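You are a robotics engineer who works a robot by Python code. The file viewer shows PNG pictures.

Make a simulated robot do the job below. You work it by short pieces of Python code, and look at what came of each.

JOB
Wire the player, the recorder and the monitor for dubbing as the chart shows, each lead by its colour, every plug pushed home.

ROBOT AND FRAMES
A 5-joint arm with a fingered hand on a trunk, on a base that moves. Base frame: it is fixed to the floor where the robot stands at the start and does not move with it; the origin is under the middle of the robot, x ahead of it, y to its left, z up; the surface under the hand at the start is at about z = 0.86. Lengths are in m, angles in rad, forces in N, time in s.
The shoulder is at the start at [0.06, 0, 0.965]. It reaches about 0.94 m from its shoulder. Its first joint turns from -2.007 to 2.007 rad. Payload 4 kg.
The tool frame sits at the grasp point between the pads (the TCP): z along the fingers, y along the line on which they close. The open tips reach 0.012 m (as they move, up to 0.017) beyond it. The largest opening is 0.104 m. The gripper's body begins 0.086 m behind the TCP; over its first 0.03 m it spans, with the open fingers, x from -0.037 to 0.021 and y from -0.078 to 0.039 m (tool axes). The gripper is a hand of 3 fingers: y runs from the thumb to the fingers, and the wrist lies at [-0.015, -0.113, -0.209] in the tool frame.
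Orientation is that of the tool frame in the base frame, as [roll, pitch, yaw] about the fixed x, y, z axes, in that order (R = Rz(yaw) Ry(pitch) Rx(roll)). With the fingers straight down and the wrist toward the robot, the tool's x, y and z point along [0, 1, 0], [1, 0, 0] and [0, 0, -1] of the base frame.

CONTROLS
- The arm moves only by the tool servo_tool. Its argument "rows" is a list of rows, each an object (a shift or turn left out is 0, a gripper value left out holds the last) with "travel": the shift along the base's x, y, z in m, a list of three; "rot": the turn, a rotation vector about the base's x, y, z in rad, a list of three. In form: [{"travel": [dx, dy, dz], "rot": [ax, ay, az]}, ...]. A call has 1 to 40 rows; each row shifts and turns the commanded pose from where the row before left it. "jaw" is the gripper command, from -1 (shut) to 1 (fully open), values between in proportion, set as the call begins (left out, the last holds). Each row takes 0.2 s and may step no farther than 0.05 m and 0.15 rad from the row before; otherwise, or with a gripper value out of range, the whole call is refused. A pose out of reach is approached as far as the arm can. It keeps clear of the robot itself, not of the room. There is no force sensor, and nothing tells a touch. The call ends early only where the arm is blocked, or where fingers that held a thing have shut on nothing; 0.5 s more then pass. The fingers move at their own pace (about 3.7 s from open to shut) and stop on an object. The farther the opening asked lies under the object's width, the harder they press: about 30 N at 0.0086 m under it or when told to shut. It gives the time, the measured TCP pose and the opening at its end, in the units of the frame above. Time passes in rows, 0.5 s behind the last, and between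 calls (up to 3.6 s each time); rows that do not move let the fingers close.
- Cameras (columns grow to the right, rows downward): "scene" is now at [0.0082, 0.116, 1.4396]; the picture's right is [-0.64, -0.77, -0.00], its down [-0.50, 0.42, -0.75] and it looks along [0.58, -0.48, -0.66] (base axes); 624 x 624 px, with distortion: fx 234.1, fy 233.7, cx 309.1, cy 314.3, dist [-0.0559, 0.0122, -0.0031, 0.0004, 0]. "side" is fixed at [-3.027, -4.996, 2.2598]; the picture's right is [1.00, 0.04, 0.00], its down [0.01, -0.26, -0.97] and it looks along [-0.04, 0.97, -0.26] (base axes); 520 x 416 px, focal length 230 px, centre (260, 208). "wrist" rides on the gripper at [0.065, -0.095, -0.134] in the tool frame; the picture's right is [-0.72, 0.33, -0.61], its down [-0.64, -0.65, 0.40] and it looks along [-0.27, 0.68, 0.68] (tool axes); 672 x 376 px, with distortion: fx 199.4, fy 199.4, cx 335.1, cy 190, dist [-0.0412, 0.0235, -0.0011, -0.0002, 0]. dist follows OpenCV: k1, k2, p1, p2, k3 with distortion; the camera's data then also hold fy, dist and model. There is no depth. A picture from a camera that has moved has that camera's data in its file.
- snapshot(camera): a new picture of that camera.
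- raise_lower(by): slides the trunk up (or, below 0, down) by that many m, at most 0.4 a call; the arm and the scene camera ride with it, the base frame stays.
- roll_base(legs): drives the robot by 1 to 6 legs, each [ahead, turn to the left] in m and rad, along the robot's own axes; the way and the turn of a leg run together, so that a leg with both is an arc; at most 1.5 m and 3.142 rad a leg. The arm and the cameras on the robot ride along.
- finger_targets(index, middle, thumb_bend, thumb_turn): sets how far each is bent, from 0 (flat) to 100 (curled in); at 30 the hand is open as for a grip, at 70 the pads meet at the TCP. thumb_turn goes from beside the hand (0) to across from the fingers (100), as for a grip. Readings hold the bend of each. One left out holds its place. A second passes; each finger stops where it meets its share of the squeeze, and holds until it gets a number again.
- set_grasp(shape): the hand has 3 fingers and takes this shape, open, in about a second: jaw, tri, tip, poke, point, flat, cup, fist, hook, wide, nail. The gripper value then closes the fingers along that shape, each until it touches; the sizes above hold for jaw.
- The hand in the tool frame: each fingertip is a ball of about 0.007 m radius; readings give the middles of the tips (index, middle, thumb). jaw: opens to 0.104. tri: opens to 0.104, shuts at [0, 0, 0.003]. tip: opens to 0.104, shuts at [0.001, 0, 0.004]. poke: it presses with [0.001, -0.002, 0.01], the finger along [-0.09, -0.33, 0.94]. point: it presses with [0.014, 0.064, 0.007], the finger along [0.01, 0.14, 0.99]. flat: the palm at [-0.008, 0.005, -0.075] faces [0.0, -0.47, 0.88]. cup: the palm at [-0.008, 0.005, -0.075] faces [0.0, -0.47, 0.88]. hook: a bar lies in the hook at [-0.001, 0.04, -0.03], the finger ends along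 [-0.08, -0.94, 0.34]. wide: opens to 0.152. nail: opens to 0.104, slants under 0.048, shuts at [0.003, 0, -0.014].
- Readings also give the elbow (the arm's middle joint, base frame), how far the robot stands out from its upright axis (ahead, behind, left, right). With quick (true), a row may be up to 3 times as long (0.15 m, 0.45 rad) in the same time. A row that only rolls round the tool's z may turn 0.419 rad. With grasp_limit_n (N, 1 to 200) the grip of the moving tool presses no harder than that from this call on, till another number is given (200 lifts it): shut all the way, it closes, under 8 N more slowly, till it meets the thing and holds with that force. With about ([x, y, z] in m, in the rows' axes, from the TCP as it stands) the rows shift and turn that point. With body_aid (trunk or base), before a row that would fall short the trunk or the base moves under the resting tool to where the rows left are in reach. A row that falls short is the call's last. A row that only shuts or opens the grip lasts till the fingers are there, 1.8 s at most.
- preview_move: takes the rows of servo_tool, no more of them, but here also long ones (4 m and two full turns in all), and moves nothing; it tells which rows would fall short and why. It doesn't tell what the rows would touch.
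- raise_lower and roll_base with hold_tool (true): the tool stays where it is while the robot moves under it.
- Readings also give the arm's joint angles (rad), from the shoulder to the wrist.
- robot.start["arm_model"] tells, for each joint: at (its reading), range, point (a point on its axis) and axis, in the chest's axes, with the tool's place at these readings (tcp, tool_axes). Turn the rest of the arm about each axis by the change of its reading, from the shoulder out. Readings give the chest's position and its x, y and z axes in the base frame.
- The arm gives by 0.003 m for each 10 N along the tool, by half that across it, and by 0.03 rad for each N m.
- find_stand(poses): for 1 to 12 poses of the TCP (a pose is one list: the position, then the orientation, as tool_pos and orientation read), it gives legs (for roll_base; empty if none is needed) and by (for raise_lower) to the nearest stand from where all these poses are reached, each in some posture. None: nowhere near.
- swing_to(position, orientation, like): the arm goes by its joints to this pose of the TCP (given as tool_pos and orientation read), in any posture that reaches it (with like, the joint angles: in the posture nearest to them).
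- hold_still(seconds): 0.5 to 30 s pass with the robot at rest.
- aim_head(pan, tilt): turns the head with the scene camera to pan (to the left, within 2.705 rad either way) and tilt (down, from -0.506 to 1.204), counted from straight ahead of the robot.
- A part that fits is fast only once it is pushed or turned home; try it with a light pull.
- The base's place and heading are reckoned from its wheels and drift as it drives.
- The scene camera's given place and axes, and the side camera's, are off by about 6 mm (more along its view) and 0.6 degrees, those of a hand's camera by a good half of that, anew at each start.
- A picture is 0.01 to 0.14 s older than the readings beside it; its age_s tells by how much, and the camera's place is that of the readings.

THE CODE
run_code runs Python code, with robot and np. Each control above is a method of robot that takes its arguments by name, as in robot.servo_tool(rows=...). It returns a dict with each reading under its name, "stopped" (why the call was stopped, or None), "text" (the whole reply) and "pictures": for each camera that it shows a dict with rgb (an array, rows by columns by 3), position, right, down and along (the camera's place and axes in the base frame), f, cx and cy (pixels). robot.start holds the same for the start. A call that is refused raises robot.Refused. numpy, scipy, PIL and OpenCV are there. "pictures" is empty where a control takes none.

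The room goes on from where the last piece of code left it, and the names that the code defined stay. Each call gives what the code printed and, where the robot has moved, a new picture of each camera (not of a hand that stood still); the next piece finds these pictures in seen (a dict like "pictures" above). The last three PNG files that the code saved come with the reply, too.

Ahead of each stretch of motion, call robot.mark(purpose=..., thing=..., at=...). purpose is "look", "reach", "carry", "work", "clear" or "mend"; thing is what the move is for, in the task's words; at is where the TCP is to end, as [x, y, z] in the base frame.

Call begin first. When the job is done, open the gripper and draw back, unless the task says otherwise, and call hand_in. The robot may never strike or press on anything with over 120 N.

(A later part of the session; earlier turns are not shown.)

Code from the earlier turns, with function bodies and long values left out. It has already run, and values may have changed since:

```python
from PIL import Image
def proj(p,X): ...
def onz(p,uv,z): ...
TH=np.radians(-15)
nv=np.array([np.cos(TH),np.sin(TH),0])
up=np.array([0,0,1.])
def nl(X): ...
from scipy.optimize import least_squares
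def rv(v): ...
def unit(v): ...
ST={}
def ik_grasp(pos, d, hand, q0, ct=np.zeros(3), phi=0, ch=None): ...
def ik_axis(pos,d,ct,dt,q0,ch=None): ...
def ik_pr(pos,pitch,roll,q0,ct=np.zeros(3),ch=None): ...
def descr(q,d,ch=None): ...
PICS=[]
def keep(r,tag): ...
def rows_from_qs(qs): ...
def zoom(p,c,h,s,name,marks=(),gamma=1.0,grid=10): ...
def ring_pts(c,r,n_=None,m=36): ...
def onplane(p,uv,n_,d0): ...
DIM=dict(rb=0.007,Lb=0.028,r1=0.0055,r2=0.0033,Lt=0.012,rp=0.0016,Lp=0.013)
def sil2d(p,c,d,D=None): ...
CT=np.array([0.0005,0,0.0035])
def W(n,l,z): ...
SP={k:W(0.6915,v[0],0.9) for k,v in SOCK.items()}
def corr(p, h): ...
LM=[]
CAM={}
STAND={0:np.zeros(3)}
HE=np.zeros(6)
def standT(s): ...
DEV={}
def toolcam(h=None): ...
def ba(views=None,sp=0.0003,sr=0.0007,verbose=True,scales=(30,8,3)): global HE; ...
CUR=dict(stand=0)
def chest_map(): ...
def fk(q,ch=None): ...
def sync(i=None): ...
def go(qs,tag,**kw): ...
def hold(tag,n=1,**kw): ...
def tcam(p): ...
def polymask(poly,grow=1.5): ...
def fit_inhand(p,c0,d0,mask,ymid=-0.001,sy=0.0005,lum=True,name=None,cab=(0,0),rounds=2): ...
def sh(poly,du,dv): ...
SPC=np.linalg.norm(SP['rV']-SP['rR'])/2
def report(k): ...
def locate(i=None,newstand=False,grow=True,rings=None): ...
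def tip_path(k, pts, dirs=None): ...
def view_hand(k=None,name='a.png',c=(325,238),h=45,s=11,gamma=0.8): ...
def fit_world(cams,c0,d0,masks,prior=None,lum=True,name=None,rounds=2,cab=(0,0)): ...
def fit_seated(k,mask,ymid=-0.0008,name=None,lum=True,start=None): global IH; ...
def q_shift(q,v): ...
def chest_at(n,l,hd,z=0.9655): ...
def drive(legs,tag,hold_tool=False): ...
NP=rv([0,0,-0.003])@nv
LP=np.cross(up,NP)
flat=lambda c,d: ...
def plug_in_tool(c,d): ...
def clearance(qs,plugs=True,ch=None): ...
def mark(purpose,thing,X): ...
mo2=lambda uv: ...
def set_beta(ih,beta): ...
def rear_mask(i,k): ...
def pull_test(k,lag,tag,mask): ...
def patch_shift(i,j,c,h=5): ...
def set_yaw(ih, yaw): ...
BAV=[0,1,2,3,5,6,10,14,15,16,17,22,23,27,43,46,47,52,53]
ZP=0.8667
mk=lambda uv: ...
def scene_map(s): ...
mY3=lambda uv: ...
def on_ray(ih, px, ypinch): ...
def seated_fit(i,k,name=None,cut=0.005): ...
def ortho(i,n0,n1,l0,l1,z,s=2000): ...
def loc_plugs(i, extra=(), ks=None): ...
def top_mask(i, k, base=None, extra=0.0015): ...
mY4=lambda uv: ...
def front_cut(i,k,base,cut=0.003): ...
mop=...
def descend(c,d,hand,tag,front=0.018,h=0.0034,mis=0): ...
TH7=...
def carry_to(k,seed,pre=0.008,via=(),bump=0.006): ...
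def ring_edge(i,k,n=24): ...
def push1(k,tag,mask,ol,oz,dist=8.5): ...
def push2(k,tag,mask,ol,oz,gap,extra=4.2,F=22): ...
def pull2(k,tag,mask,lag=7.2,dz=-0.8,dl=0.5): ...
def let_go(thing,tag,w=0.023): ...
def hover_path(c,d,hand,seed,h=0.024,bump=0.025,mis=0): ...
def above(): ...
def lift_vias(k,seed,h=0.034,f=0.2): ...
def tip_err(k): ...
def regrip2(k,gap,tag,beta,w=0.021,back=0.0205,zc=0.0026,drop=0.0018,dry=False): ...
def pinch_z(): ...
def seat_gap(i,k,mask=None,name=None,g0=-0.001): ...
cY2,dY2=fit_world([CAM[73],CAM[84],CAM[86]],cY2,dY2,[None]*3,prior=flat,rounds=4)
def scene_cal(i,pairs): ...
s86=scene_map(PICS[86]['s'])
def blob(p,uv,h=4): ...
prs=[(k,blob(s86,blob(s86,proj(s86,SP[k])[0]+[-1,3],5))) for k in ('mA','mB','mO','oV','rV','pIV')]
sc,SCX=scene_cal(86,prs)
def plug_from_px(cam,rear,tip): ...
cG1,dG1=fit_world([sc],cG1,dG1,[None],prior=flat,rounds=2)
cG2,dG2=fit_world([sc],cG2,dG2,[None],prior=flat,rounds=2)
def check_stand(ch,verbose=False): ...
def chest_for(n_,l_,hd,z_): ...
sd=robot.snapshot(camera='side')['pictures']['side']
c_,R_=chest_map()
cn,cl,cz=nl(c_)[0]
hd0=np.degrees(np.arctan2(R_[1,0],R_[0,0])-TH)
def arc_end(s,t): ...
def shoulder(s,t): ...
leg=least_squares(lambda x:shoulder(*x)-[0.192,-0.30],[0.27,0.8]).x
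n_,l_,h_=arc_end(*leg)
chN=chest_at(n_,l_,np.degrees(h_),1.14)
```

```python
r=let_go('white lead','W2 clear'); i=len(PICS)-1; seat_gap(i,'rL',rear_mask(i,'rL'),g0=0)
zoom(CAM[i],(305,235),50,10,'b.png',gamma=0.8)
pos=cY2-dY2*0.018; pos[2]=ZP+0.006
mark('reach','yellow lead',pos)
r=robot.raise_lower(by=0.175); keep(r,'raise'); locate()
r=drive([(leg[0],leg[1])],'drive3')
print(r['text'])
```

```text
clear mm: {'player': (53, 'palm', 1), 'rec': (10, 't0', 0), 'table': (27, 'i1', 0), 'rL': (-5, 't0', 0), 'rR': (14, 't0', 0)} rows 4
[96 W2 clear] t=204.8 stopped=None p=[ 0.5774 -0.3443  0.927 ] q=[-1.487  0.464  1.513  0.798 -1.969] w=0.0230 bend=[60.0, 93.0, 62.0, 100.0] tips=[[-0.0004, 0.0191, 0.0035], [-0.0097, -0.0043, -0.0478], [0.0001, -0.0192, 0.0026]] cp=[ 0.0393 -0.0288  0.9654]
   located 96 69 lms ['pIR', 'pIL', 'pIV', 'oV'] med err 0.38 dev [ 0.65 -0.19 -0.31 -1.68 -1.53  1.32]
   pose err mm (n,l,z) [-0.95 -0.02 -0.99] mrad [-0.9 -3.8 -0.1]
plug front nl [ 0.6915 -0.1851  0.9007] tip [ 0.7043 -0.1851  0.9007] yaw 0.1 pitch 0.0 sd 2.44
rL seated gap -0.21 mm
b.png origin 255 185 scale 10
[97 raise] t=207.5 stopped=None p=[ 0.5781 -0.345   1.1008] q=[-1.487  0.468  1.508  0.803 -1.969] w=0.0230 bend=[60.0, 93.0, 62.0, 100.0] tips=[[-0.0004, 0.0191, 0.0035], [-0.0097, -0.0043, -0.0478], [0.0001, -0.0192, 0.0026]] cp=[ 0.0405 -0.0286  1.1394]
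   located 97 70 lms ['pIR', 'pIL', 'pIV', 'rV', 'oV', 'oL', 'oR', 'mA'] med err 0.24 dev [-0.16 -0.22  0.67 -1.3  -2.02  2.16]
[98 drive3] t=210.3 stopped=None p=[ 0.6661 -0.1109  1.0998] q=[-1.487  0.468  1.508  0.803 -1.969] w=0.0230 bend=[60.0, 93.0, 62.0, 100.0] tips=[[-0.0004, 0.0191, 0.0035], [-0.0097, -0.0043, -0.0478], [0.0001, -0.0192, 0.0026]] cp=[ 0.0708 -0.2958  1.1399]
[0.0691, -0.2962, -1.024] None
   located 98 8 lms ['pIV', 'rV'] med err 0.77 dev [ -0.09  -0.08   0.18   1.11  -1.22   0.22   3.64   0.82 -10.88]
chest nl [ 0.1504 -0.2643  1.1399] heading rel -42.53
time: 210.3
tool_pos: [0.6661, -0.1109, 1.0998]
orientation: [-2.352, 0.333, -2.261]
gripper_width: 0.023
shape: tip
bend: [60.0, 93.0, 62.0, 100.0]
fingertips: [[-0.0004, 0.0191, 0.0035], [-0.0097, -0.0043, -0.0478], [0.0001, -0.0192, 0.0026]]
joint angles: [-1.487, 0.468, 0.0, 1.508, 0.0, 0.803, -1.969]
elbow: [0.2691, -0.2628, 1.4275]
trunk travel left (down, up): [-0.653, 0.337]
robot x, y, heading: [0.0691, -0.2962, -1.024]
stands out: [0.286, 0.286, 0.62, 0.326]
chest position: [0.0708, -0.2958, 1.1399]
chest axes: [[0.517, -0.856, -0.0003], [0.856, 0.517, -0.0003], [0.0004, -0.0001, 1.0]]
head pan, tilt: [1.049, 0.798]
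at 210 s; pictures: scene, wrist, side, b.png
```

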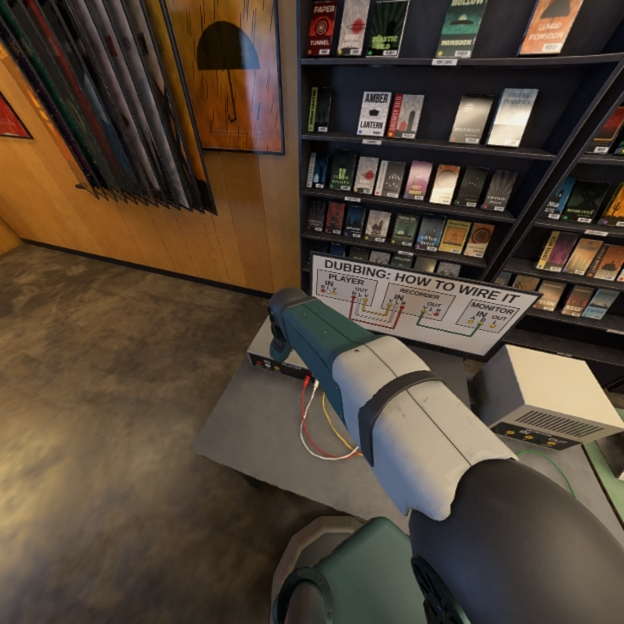

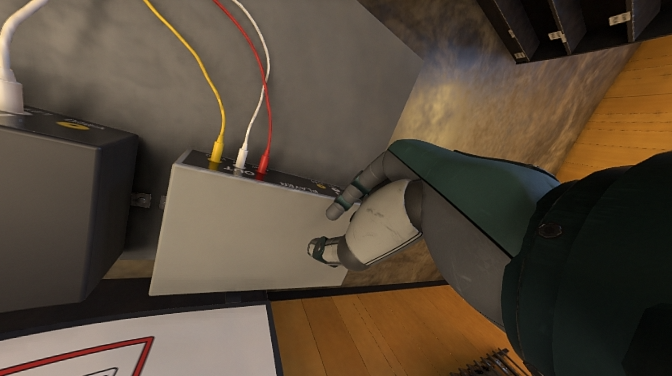

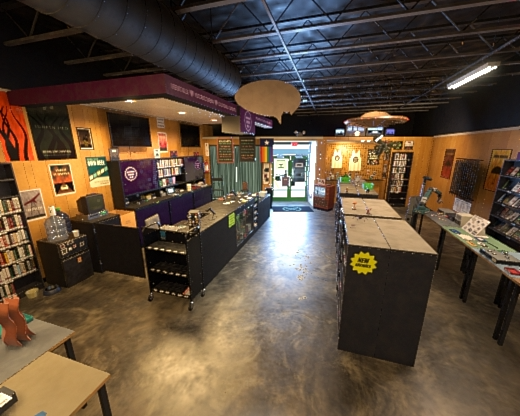

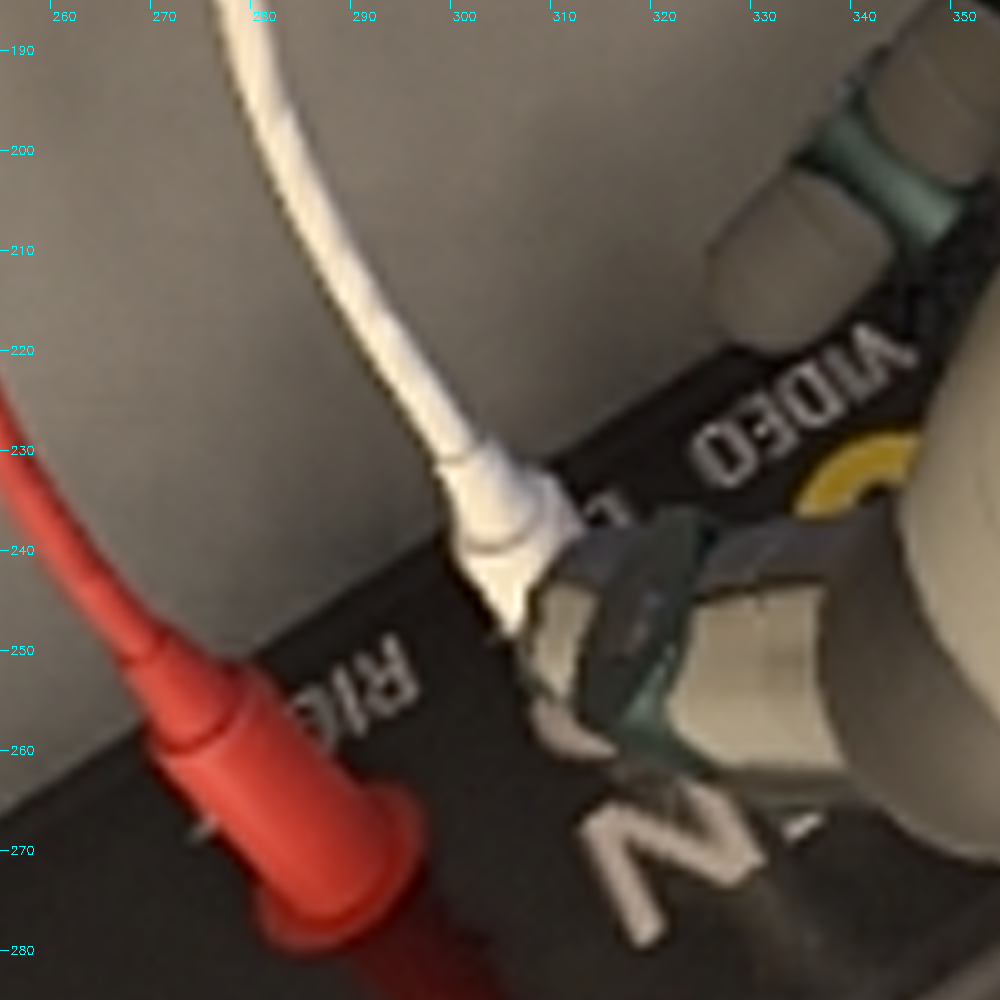

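```python
def preview(qs):
    M,t=standT(STAND[CUR['stand']]); rows=rows_from_qs(qs)
    for r in rows: r['travel']=[float(v) for v in M.T@r['travel']]; r['rot']=[float(v) for v in M.T@r['rot']]
    r=robot.preview_move(rows=rows); print(r['text'][:700]); return r
locate(98,newstand=True,grow=False)
print(check_stand(chest_map()))
qs,qg=hover_path(cY2,dY2,-1,[-0.47,0.53,2.5,-0.69,-0.72],h=0.028,bump=0.04)
pv=preview(qs+[qg]); print({k:v for k,v in pv.items() if k not in('text','pictures')})
```

```text
located 98 19 lms ['pIV', 'rV'] med err 0.08 dev [-0.1  -0.08  0.19  1.58 -1.51  0.12  0.11  0.11 -0.02]
['Y2 b27 q4 2.52 q6 -0.69 ', 'G1 b33 q4 1.48 q6 1.50 ', 'G2 b24 q4 0.87 q6 1.77 ']
q=[-0.474  0.523  2.523 -0.688 -0.71 ] beta=27.3 phi=0.0 cam=[ 0.4656 -0.3369  0.9622]
clear mm: {'table': (43, 'i1', 21)} rows 21
every row is in reach
fingertips at the last pose, as now bent (base frame): [[0.466, -0.576, 0.87], [0.443, -0.56, 0.92], [0.427, -0.575, 0.871]]
{'stopped': None, 'every row is in reach': '', 'fingertips at the last pose, as now bent (base frame)': [[0.466, -0.576, 0.87], [0.443, -0.56, 0.92], [0.427, -0.575, 0.871]]}
at 210 s; pictures: scene, wrist, side
```

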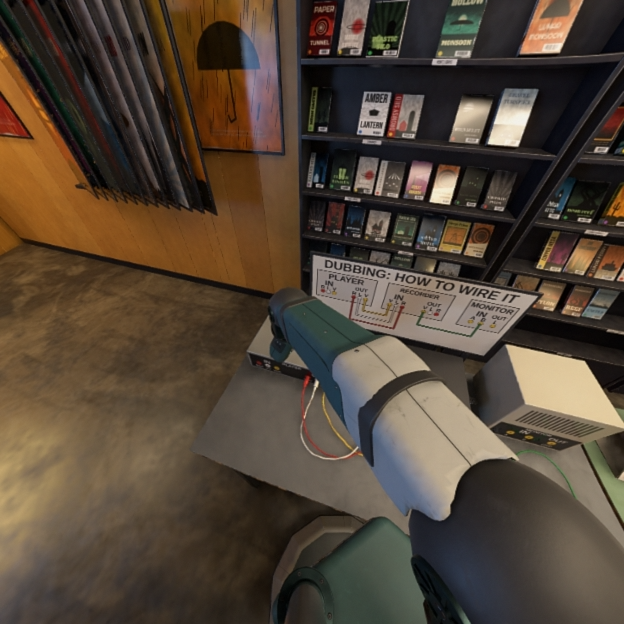

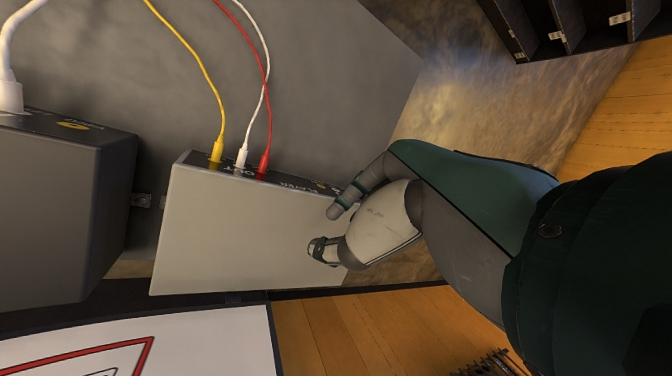

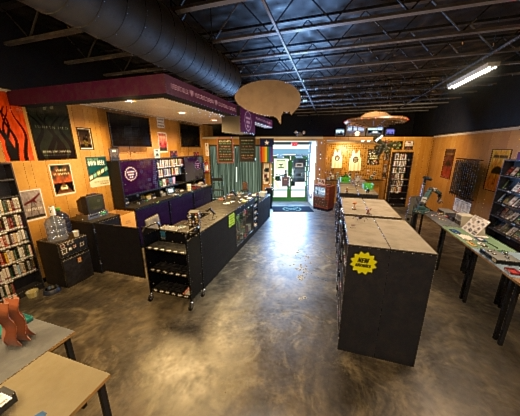

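```python
print(np.round(np.array(qs).max(0),3))
mark('reach','yellow lead',fk(qg)[0])
r=go(qs,'Y2 hover'); i=len(PICS)-1
locate(i,newstand=True,grow=False)
zoom(CAM[i],(322,222),50,10,'a.png',marks=sil2d(CAM[i],cY2,dY2)[0],gamma=0.7);
```

```text
[-0.474  0.469  2.548  0.805 -0.71 ]
[99 Y2 hover] t=214.9 stopped=None p=[ 0.4468 -0.5734  0.9016] q=[-0.475  0.414  2.545 -0.602 -0.707] w=0.0230 bend=[60.0, 93.0, 62.0, 100.0] tips=[[-0.0004, 0.0191, 0.0035], [-0.0097, -0.0043, -0.0478], [0.0001, -0.0192, 0.0026]] cp=[ 0.0707 -0.2958  1.1399]
   located 99 79 lms ['oV', 'oL', 'mB', 'mO'] med err 0.30 dev [-1.5   0.12 -2.4  -1.58  1.27  1.12]
   pose err mm (n,l,z) [-2.3   2.24  0.4 ] mrad [-1.3 -4.8 -6.4]
   located 99 136 lms ['oV', 'oL', 'mB', 'mO'] med err 0.15 dev [-0.   -0.   -0.    0.12  0.65  0.18 -1.51  2.52 -1.96]
a.png origin 272 172 scale 10
at 215 s; pictures: scene, wrist, side, a.png
```

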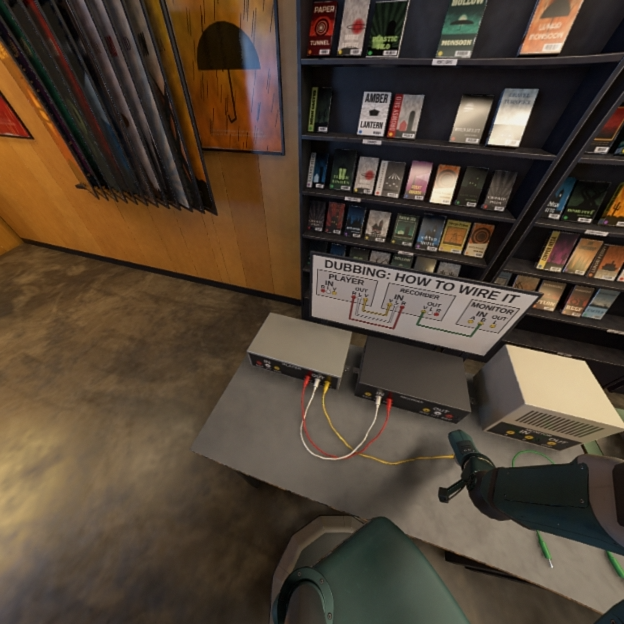

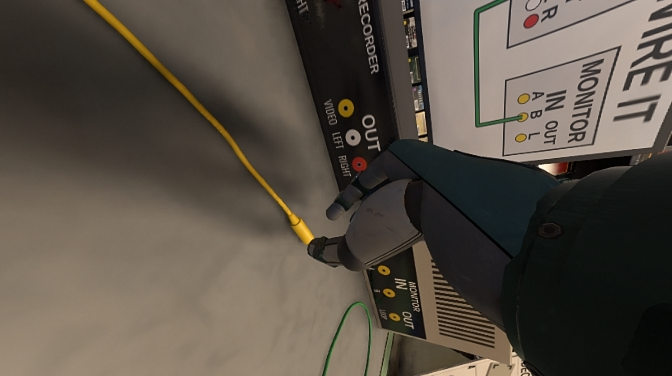

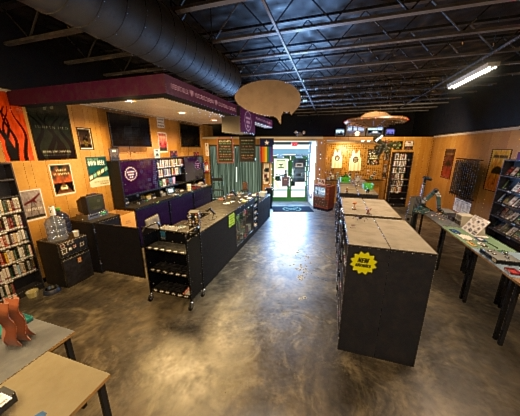

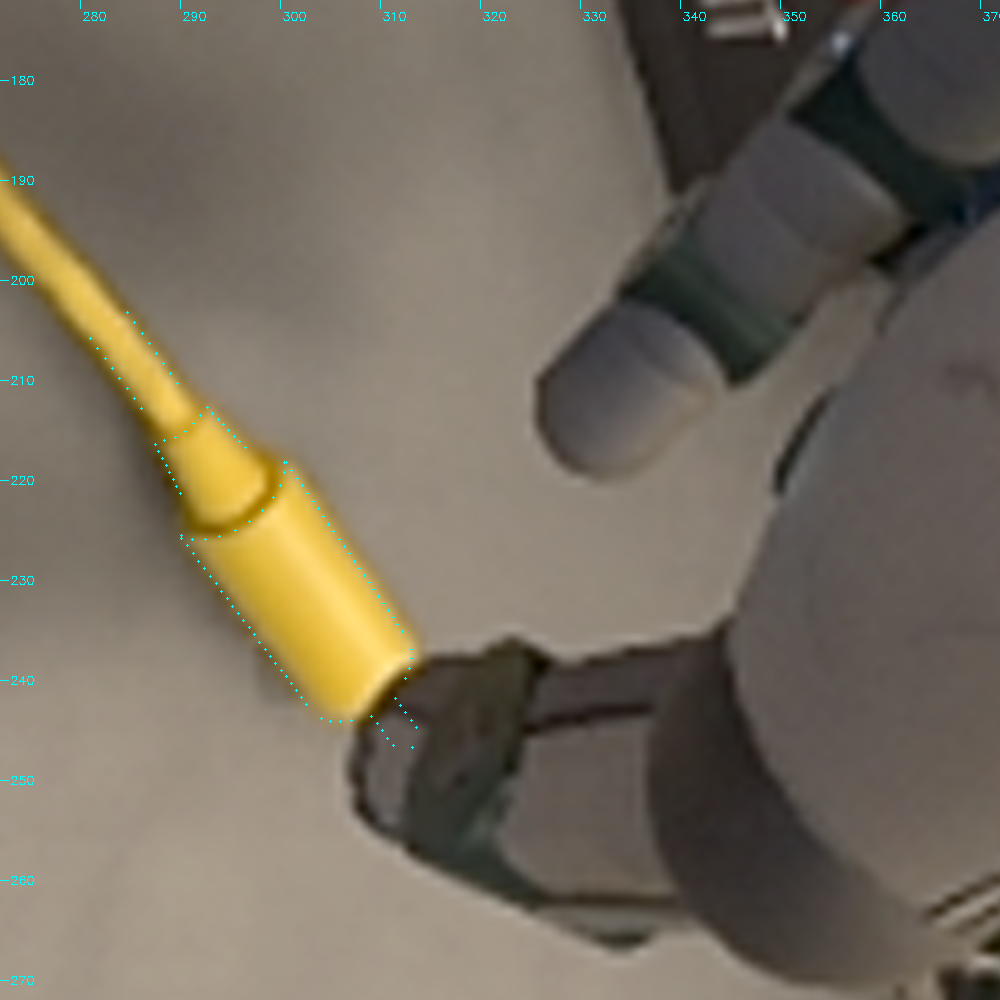

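```python
import copy,time
for m in LM:
    if m['ref'] in (98,99): m['X']=onplane(CAM[m['ref']],m['uv'][None],nv,m['X']@nv)[0]
BK=copy.deepcopy((SP,HE,STAND,DEV,[m['X'] for m in LM],ZP)); z0=np.mean([v[2] for v in SP.values()]); print('HE',HE*1e3)
BAV2=BAV+[69,70,73,75,84,86,88,97,99]
t0=time.time(); ba(views=BAV2,sp=0.0004,sr=0.0012,scales=(10,3)); print(time.time()-t0)
SP['pL']=SP['pV']+LP*SPC; SP['pR']=SP['pV']+LP*2*SPC; sync()
print({k:np.round(nl(SP[k]-BK[0][k])[0]*1e3,2).tolist() for k in SP})
```

```text
HE [ 2.1696  1.7864  0.7947  0.6653 -2.9126  4.8335]
cost 2944/3483 HE mm/mrad [ 2.13  1.7   0.57  0.96 -2.44  4.44] +- [0.17 0.12 0.34 0.4  0.33 0.44] {1: array([-0.0028, -0.0021,  0.0295]), 2: array([-0.003 ,  0.0005,  0.0314]), 3: array([-0.0006,  0.0038,  0.0182])}
70 218 med err 0.04 [ 0.52  0.72  0.98  1.27  0.09 -0.18]
73 162 med err 0.03 [ 0.8   0.65 -0.82  1.65  1.23 -1.52]
75 73 med err 0.04 [ 0.28  0.85  0.21 -1.86 -0.18 -0.63]
84 197 med err 0.04 [ 0.5  -0.9   1.23  1.41 -0.06 -0.88]
86 190 med err 0.04 [-0.37 -0.11 -0.37 -0.44  2.08  2.11]
88 83 med err 0.05 [-0.49 -1.11 -0.02  0.07 -2.06 -0.67]
97 116 med err 0.03 [-0.31 -0.34  0.01 -0.15 -1.24  0.62]
99 140 med err 0.01 [ 0.12 -0.01 -0.06  0.38 -0.73  0.8 ]
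{'mA': [0.6905, -0.5746, 0.9007], 'mB': [0.6904, -0.6242, 0.9007], 'mO': [0.6903, -0.6841, 0.9008], 'oL': [0.6909, -0.3663, 0.9008], 'oR': [0.6908, -0.4001, 0.9008], 'oV': [0.6909, -0.3323, 0.9008], 'pIL': [0.6916, 0.1989, 0.9009], 'pIR': [0.6916, 0.2327, 0.9009], 'pIV': [0.6915, 0.165, 0.9009], 'pV': [0.6912, -0.0165, 0.9009], 'rL': [0.6911, -0.1849, 0.9008], 'rR': [0.6911, -0.2187, 0.9008], 'rV': [0.6911, -0.151, 0.9008]}
7.523054122924805
{'pIR': [-0.55, 0.09, 0.18], 'pIL': [-0.52, 0.05, 0.19], 'pIV': [-0.49, 0.09, 0.18], 'pR': [-0.33, 0.06, 0.11], 'pL': [-0.33, 0.06, 0.11], 'pV': [-0.33, 0.06, 0.11], 'rV': [-0.22, 0.17, 0.07], 'rL': [-0.19, 0.15, 0.09], 'rR': [-0.14, 0.11, 0.07], 'oV': [-0.04, 0.03, 0.05], 'oL': [-0.03, -0.01, 0.06], 'oR': [0.0, -0.09, 0.04], 'mA': [0.23, -0.85, 0.06], 'mB': [0.11, -0.74, 0.07], 'mO': [0.15, -0.91, 0.06]}
at 215 s; pictures: none, as the robot has not moved
```

```python
cY2,dY2=fit_world([CAM[99]],cY2,dY2,[mop],prior=flat,rounds=3)
r=descend(cY2,dY2,-1,'Y2 down',front=0.0185,h=0.0033); i=len(PICS)-1
zoom(CAM[i],(322,228),40,12,'b.png',marks=sil2d(CAM[i],cY2,dY2)[0],gamma=0.8)
if 2.6<above()<3.65:
    r=hold('Y2 shut',1,jaw=-1,grasp_limit_n=8); i=len(PICS)-1; IH=plug_in_tool(cY2,dY2)
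    zoom(CAM[i],(322,228),40,12,'a.png',marks=np.r_[sil2d(CAM[i],cY2,dY2)[0],np.array(TH7)],gamma=0.8)
```

```text
plug front nl [ 0.5953 -0.4437  0.8667] tip [ 0.5989 -0.456   0.8667] yaw -73.5 pitch 0.0 sd 1.65
q=[-0.476  0.528  2.517 -0.693 -0.724] beta=28.2 phi=0.0 cam=[ 0.4652 -0.3357  0.9608]
clear mm: {'table': (15, 'i1', 5)} rows 5
[100 Y2 down] t=216.3 stopped=None p=[ 0.4501 -0.5758  0.8732] q=[-0.473  0.527  2.515 -0.684 -0.73 ] w=0.0230 bend=[60.0, 93.0, 62.0, 100.0] tips=[[-0.0004, 0.0191, 0.0035], [-0.0097, -0.0043, -0.0478], [0.0001, -0.0192, 0.0026]] cp=[ 0.0706 -0.2957  1.1399]
   located 100 84 lms ['oV', 'oL', 'mA', 'mB', 'mO'] med err 0.10 dev [ 1.2  -0.73 -0.25 -0.38  1.    2.13]
   pose err mm (n,l,z) [ 0.1  -0.77  0.16] mrad [-0.   4.8  0.2]
plug in tool: pinch [ 2.13 -0.34  6.55] front 17.7 beta 28.2 yaw -0.0 tips above axis 3.46
b.png origin 282 188 scale 12
[101 Y2 shut] t=217.8 stopped=None p=[ 0.45   -0.5759  0.8736] q=[-0.473  0.525  2.515 -0.684 -0.73 ] w=0.0080 bend=[68.0, 96.0, 68.0, 100.0] tips=[[0.0011, 0.0096, 0.0033], [-0.0092, -0.0035, -0.0521], [0.0006, -0.0099, 0.0033]] cp=[ 0.0705 -0.2956  1.1399]
   located 101 103 lms ['oV', 'oL', 'mA', 'mB', 'mO'] med err 0.09 dev [ 1.24 -0.74 -0.21 -0.42  1.06  2.11]
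plug in tool: pinch [ 2.32 -0.31  6.89] front 17.7 beta 28.2 yaw -0.0 tips above axis 3.85
a.png origin 282 188 scale 12
at 218 s; pictures: scene, wrist, side, b.png, a.png
```

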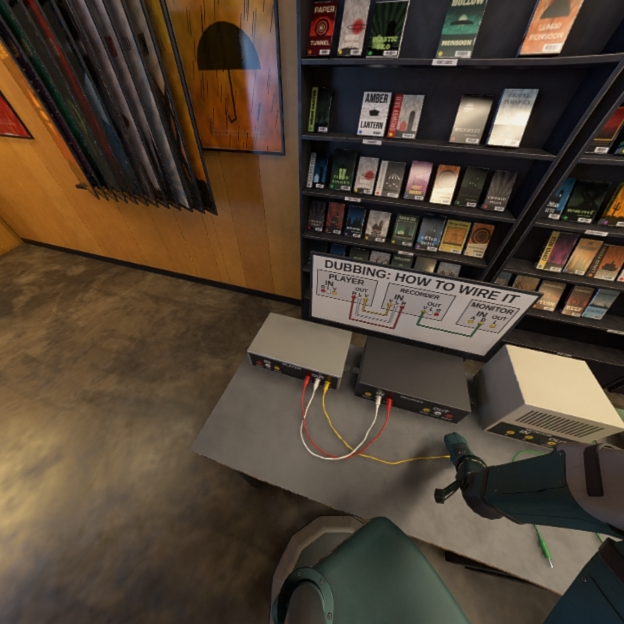

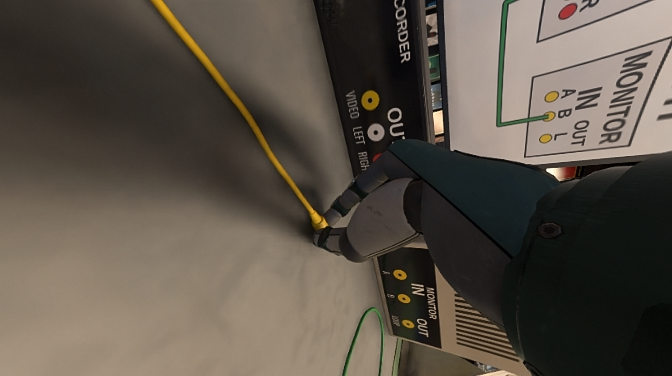

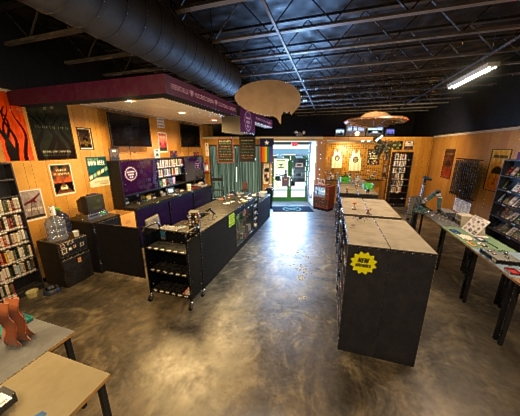

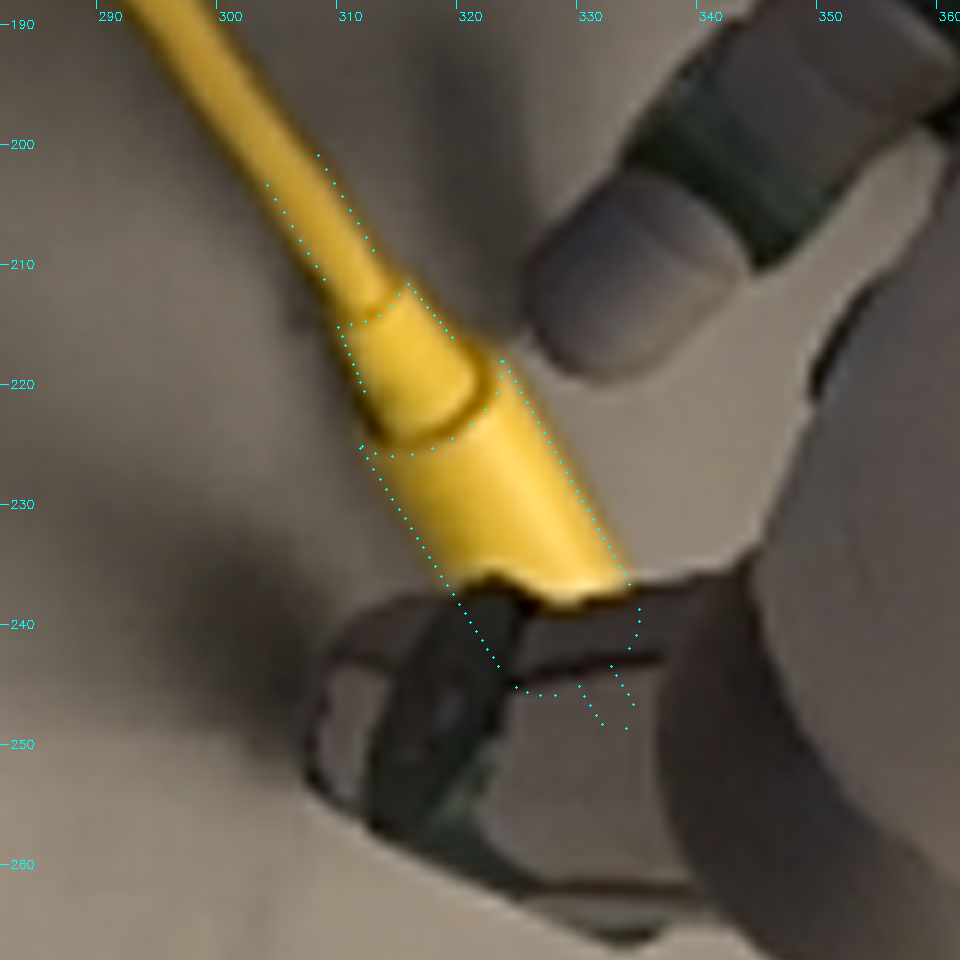

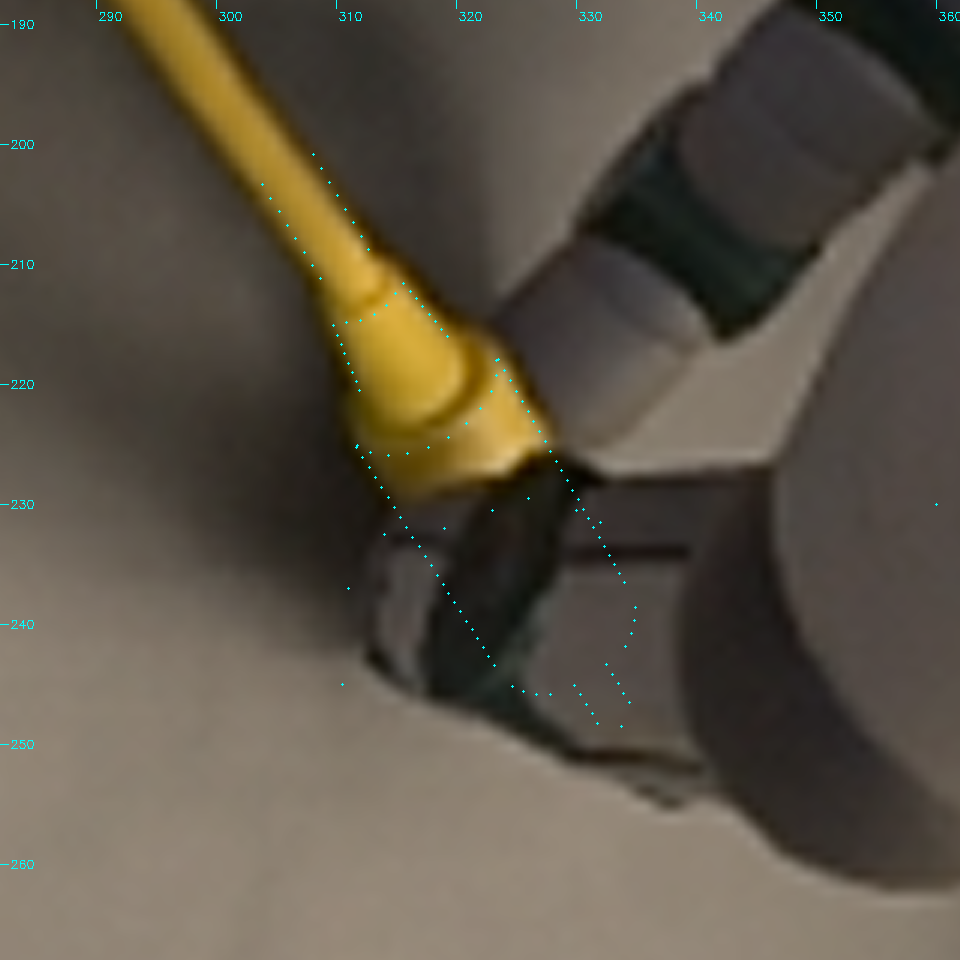

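```python
m9=polymask(sh(TH7,0.5,-3.5))
c,d=fit_world([CAM[101]],cY2,dY2,[m9],prior=flat,rounds=3); IH0=plug_in_tool(c,d); IH=IH0
print('tip',(IH[0]+IH[1]*DIM['Lp'])*1e3)
ihs=fit_inhand(PICS[101]['w'],IH[0],IH[1],m9,ymid=-0.0002,sy=0.00005)
seed=[-1.13,0.526,2.08,0.119,-1.466]; tip_t=IH[0]+IH[1]*DIM['Lp']
q0=ST['qc']; qa,e=ik_axis(SP['rV']-NP*0.02,NP,tip_t,IH[1],np.array(seed))
def via(f,n_,l_,z_):
    qi=q0+(qa-q0)*f; q,e=ik_pr(W(n_,l_,z_),qi[1:4].sum(),qi[4],qi); assert e<1e-4,(f,e); return q
V=[q_shift(q0,up*0.008),via(0.25,0.603,-0.40,0.918),via(0.75,0.625,-0.28,0.94),via(0.97,0.632,-0.17,0.932)]
qs=carry_to('rV',seed,via=V); print(np.array(qs).max(0))
mark('carry','yellow lead',fk(qs[-1])[0])
r=go(qs,'Y2 pre'); i=len(PICS)-1
ihs=fit_inhand(PICS[i]['w'],IH[0],IH[1],m9,ymid=-0.0002,sy=0.00005,rounds=3)
report('rV'); IH=set_beta(ihs,28.2); report('rV')
zoom(CAM[i],(325,238),40,12,'a.png',marks=np.r_[sil2d(toolcam(),*IH)[0],proj(CAM[i],ring_pts(SP['rV'],0.0095,NP,40))],gamma=0.8)
ims=[zoom(tcam(PICS[j]['w']),(318,222),20,18,None,gamma=1.0,marks=sil2d(toolcam(),*IH0)[0]) for j in (101,i)]
Image.fromarray(np.hstack(ims)).save('b.png')
```

```text
plug front nl [ 0.5957 -0.4429  0.8667] tip [ 0.5995 -0.4551  0.8667] yaw -72.7 pitch -0.0 sd 1.62
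plug in tool: pinch [2.32 0.08 6.89] front 16.9 beta 28.2 yaw 0.8 tips above axis 3.85
tip [-23.8876   0.5233  20.9232]
in hand: pinch pt mm [ 2.2  -0.19  6.7 ] front 16.7 d [-0.8832  0.0085  0.469 ] beta 28.0 yaw 0.5 tip mm [-23.88   0.06  20.55] tip px [333.8751 247.6795] sd 1.64 sig [0.07 0.01 0.03 0.24 0.07]
q=[-1.139  0.503  2.124  0.083 -1.443] beta=28.2 phi=30.4 cam=[ 0.5302 -0.183   1.0296]
clear mm: {'player': (52, 'm2', 17), 'rec': (29, 't0', 17), 'table': (15, 'i1', 0), 'rL': (14, 't0', 17), 'rR': (27, 'i0', 11)} rows 17
[-0.4747  0.5251  2.5202  0.0844 -0.7267]
[102 Y2 pre] t=221.6 stopped=None p=[ 0.5859 -0.3253  0.9069] q=[-1.138  0.504  2.124  0.086 -1.442] w=0.0077 bend=[68.0, 100.0, 68.0, 100.0] tips=[[0.0011, 0.0096, 0.0033], [-0.0094, -0.0034, -0.0585], [0.0009, -0.0095, 0.0025]] cp=[ 0.0709 -0.2955  1.1399]
   located 102 41 lms ['pIR', 'pIL', 'pIV'] med err 0.17 dev [ 0.27  0.7   0.08 -1.75  0.03  0.94]
   pose err mm (n,l,z) [ 1.17 -0.37 -0.92] mrad [ 1.   1.1 -2.5]
in hand: pinch pt mm [ 1.98 -0.19  6.75] front 16.7 d [-0.9106 -0.007   0.4132] beta 24.4 yaw -0.4 tip mm [-24.89  -0.39  18.94] tip px [335.4818 248.3096] sd 1.80 sig [0.07 0.02 0.02 0.19 0.08]
tip rel rV: n -6.84 l -0.44 z -0.97 mm; yaw -0.1 pitch -0.1 deg
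tip rel rV: n -6.84 l 0.73 z -2.40 mm; yaw 1.8 pitch -1.3 deg
a.png origin 285 198 scale 12
at 222 s; pictures: scene, wrist, side, a.png, b.png
```

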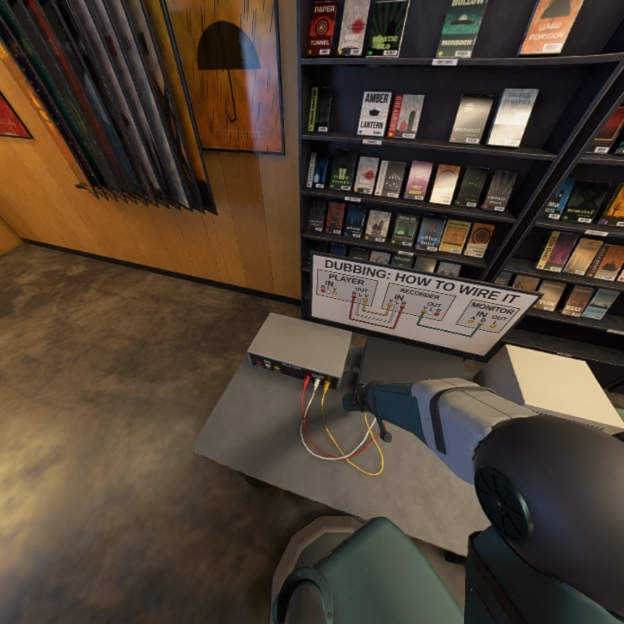

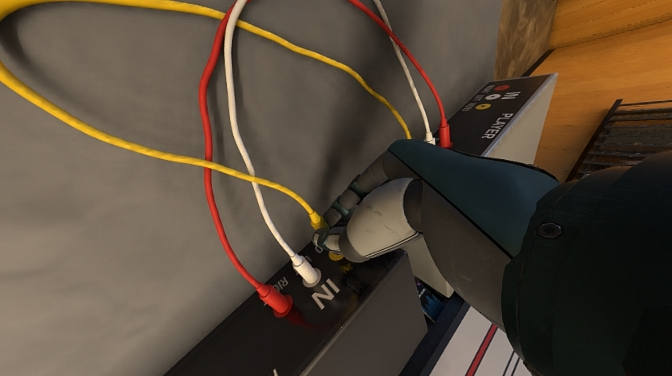

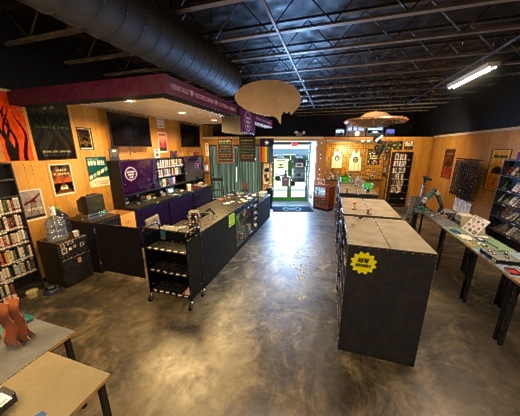

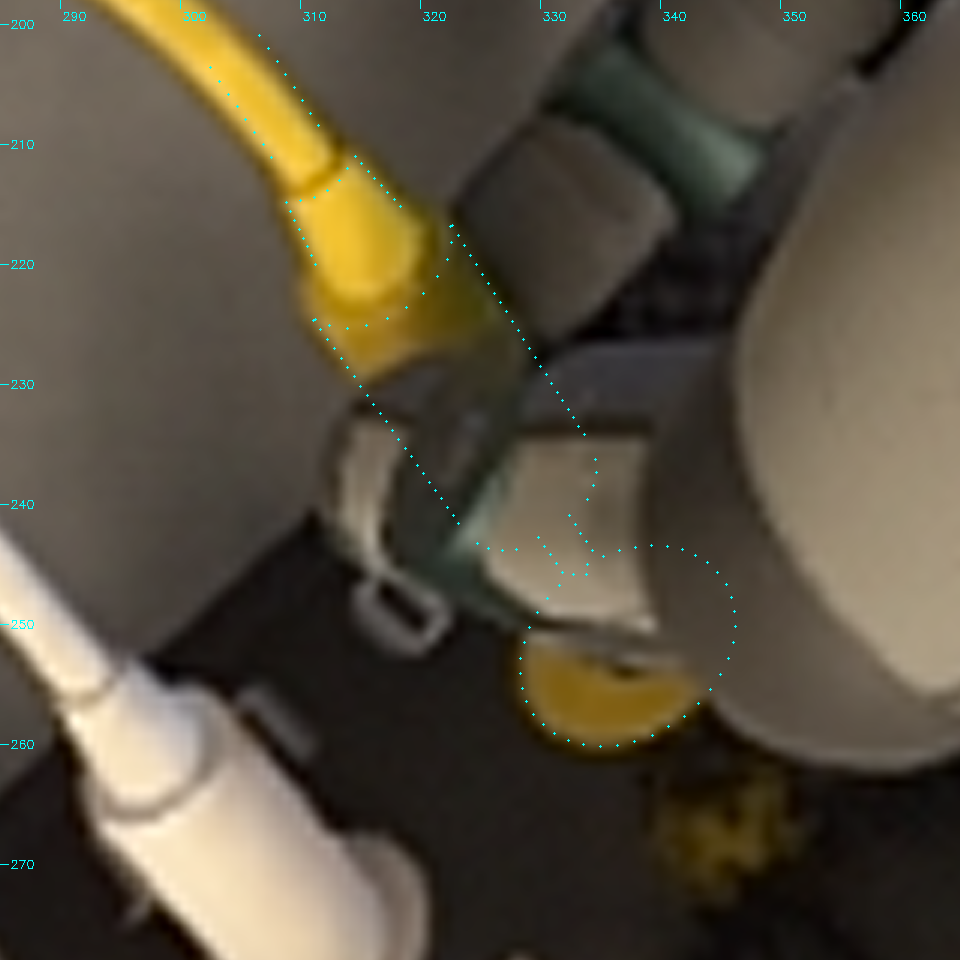

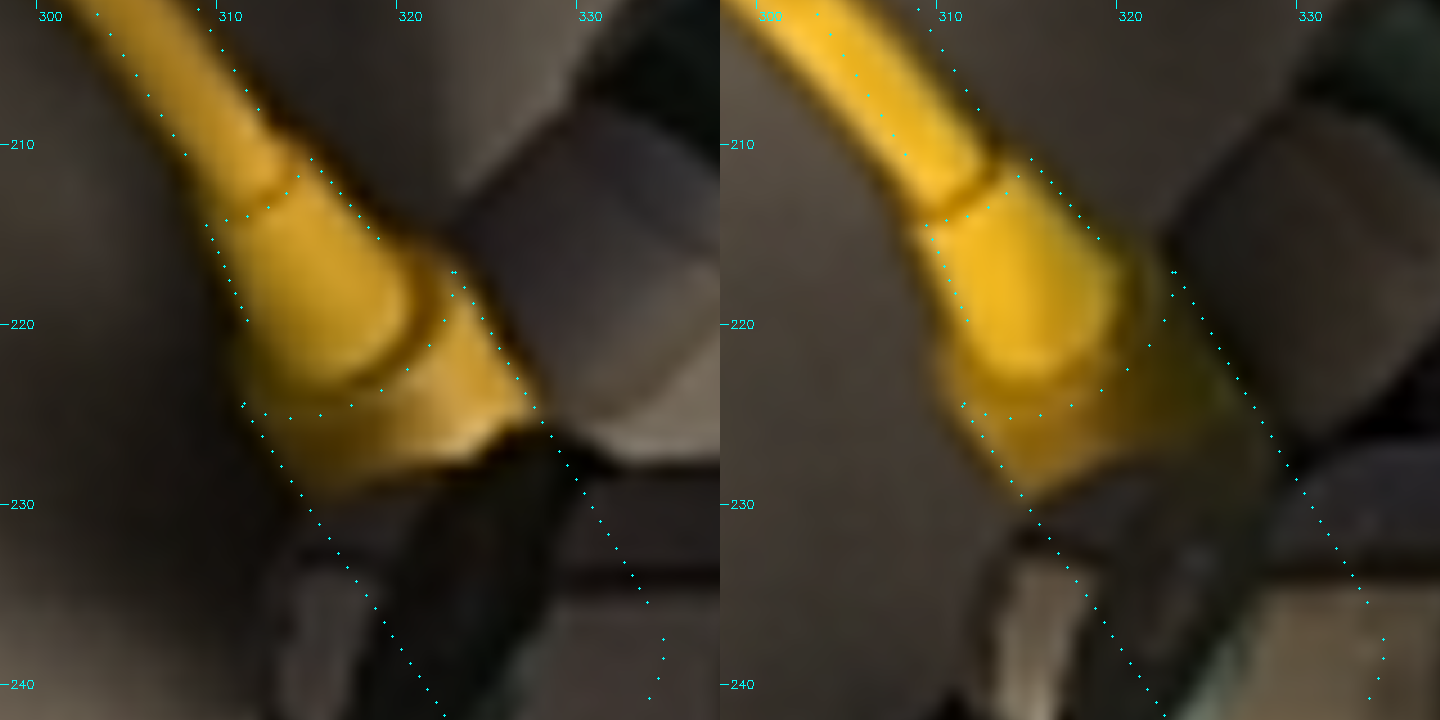

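```python
def update_ih(ih0,ih1,verbose=True):
    t=toolcam(); ss=(0.028,0.038); obs=np.array([proj(t,ih1[0]-ih1[1]*s)[0] for s in ss]); g=ih0[0]+ih0[1]*((CT-ih0[0])@ih0[1]); ax=unit(np.cross(ih0[1],[0,1,0]))
    def un(x):
        R=rv(np.array([0,1,0])*x[3]+ax*x[4]); return g+x[:3]+R@(ih0[0]-g),R@ih0[1]
    def f(x):
        c,d=un(x); return np.r_[((np.array([proj(t,c-d*s)[0] for s in ss])-obs)/0.15).ravel(),x[:3]/0.00025,x[3]/0.05,x[4]/0.015]
    x=least_squares(f,np.zeros(5),x_scale=1e-3).x; c,d=un(x)
    if verbose: print('shift',np.round(x[:3]*1e3,2),'beta %.1f yaw %.1f'%(np.degrees(np.arcsin(d[2])),np.degrees(np.arcsin(d[1]))),'tip',np.round((c+d*DIM['Lp'])*1e3,2))
    return c,d
IH=ihs; report('rV')
IH=update_ih(IH0,ihs); report('rV')
print([(o[0],o[2]) for o in ring_edge(102,'rV') if 75<=o[0]<=210]); seated_fit(102,'rL'); seated_fit(102,'rR');
```

```text
tip rel rV: n -6.90 l -0.11 z 1.41 mm; yaw 0.7 pitch 3.8 deg
shift [ 0.01 -0.01 -0.01] beta 25.5 yaw 0.6 tip [-24.5    0.4   19.68]
tip rel rV: n -6.88 l 0.16 z 0.29 mm; yaw 1.0 pitch 2.3 deg
[(75, None), (90, np.float64(9.3)), (105, np.float64(9.6)), (120, np.float64(9.6)), (135, np.float64(9.4)), (150, np.float64(9.5)), (165, np.float64(9.3)), (180, np.float64(9.5)), (195, np.float64(9.4)), (210, np.float64(9.4))]
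plug front nl [ 0.691  -0.1849  0.9008] tip [ 0.7038 -0.1851  0.9008] yaw -0.5 pitch -0.0 sd 2.03
   102 rL n -0.06 l 0.08
plug front nl [ 0.6908 -0.2186  0.9008] tip [ 0.7036 -0.2187  0.9008] yaw -0.2 pitch 0.0 sd 1.83
   102 rR n -0.31 l 0.13
at 222 s; pictures: none, as the robot has not moved
```

```python
IH=(0.12*IH0[0]+0.88*IH[0],unit(0.12*IH0[1]+0.88*IH[1])); report('rV'); al,az=0.05,0
mark('work','yellow lead',fk(tip_path('rV',[(4.8,0,0)])[-1])[0])
d_now=ST['RR']@IH[1]
r=go(tip_path('rV',[(-5,al,az),(-3.2,al,az),(-2,al,az)],[unit(d_now+NP),NP,NP]),'Y2 near'); report('rV'); i=len(PICS)-1
ih2=fit_inhand(PICS[i]['w'],ihs[0],ihs[1],m9,ymid=-0.0002,sy=0.00005,rounds=3); ih3=update_ih(IH0,ih2)
if np.hypot(*(tip_err('rV')[1:]-[al,az]))<1.3 and tip_err('rV')[0]<-0.8 and ST['w']>0.004 and np.linalg.norm(ih3[0]-IH[0])<0.0005:
    r=go(tip_path('rV',[(-0.7,al,az),(0.9,al,az),(2.9,al,az),(4.8,al,az)]),'Y2 half'); report('rV')
    view_hand('rV',c=(325,238),h=40,s=12,gamma=0.8)
    ol,oz,gap=fit_seated('rV',m9,ymid=-0.0001)
```

```text
tip rel rV: n -6.88 l 0.09 z 0.14 mm; yaw 0.9 pitch 2.0 deg
[103 Y2 near] t=222.5 stopped=None p=[ 0.5914 -0.3269  0.9071] q=[-1.134  0.518  2.079  0.148 -1.431] w=0.0077 bend=[68.0, 100.0, 68.0, 100.0] tips=[[0.0011, 0.0096, 0.0033], [-0.0094, -0.0034, -0.0585], [0.0009, -0.0095, 0.0025]] cp=[ 0.0707 -0.2955  1.1399]
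   located 103 49 lms ['pIR', 'pIL', 'pIV'] med err 0.22 dev [ 0.28 -0.13  0.51 -0.44 -0.46  2.16]
   pose err mm (n,l,z) [0.01 0.6  0.92] mrad [-0.9 -5.6  2.5]
tip rel rV: n -1.94 l 0.73 z 1.09 mm; yaw 0.1 pitch 0.3 deg
in hand: pinch pt mm [ 2.   -0.19  6.72] front 16.5 d [-0.9064  0.0062  0.4224] beta 25.0 yaw 0.4 tip mm [-24.55  -0.01  19.1 ] tip px [335.26   247.8151] sd 1.82 sig [0.08 0.02 0.03 0.21 0.08]
shift [ 0.05 -0.    0.01] beta 25.5 yaw 0.7 tip [-24.47   0.47  19.68]
[104 Y2 half] t=223.6 stopped=None p=[ 0.5956 -0.3282  0.9063] q=[-1.131  0.532  2.054  0.169 -1.436] w=0.0078 bend=[68.0, 100.0, 68.0, 100.0] tips=[[0.0014, 0.0106, 0.003], [-0.0094, -0.0034, -0.0585], [0.0009, -0.0095, 0.0025]] cp=[ 0.0704 -0.2954  1.1399]
   located 104 52 lms ['pIR', 'pIL', 'pIV'] med err 0.23 dev [ 0.48  0.42 -0.04 -2.86 -1.63  1.63]
   pose err mm (n,l,z) [-1.7   0.01 -0.38] mrad [0.4 3.3 2.3]
tip rel rV: n 3.09 l 0.12 z -0.48 mm; yaw 0.1 pitch -0.2 deg
a.png origin 285 198 scale 12
plug front nl [ 0.6803 -0.151   0.9005] tip [ 0.6931 -0.1509  0.9008] yaw 0.3 pitch 1.3 sd 1.69
pinch [2.8982 0.0583 6.9719] front 16.3 GAP 10.81 mm pinch off axis l -0.12 z -0.66
at 224 s; pictures: scene, wrist, side, a.png
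```

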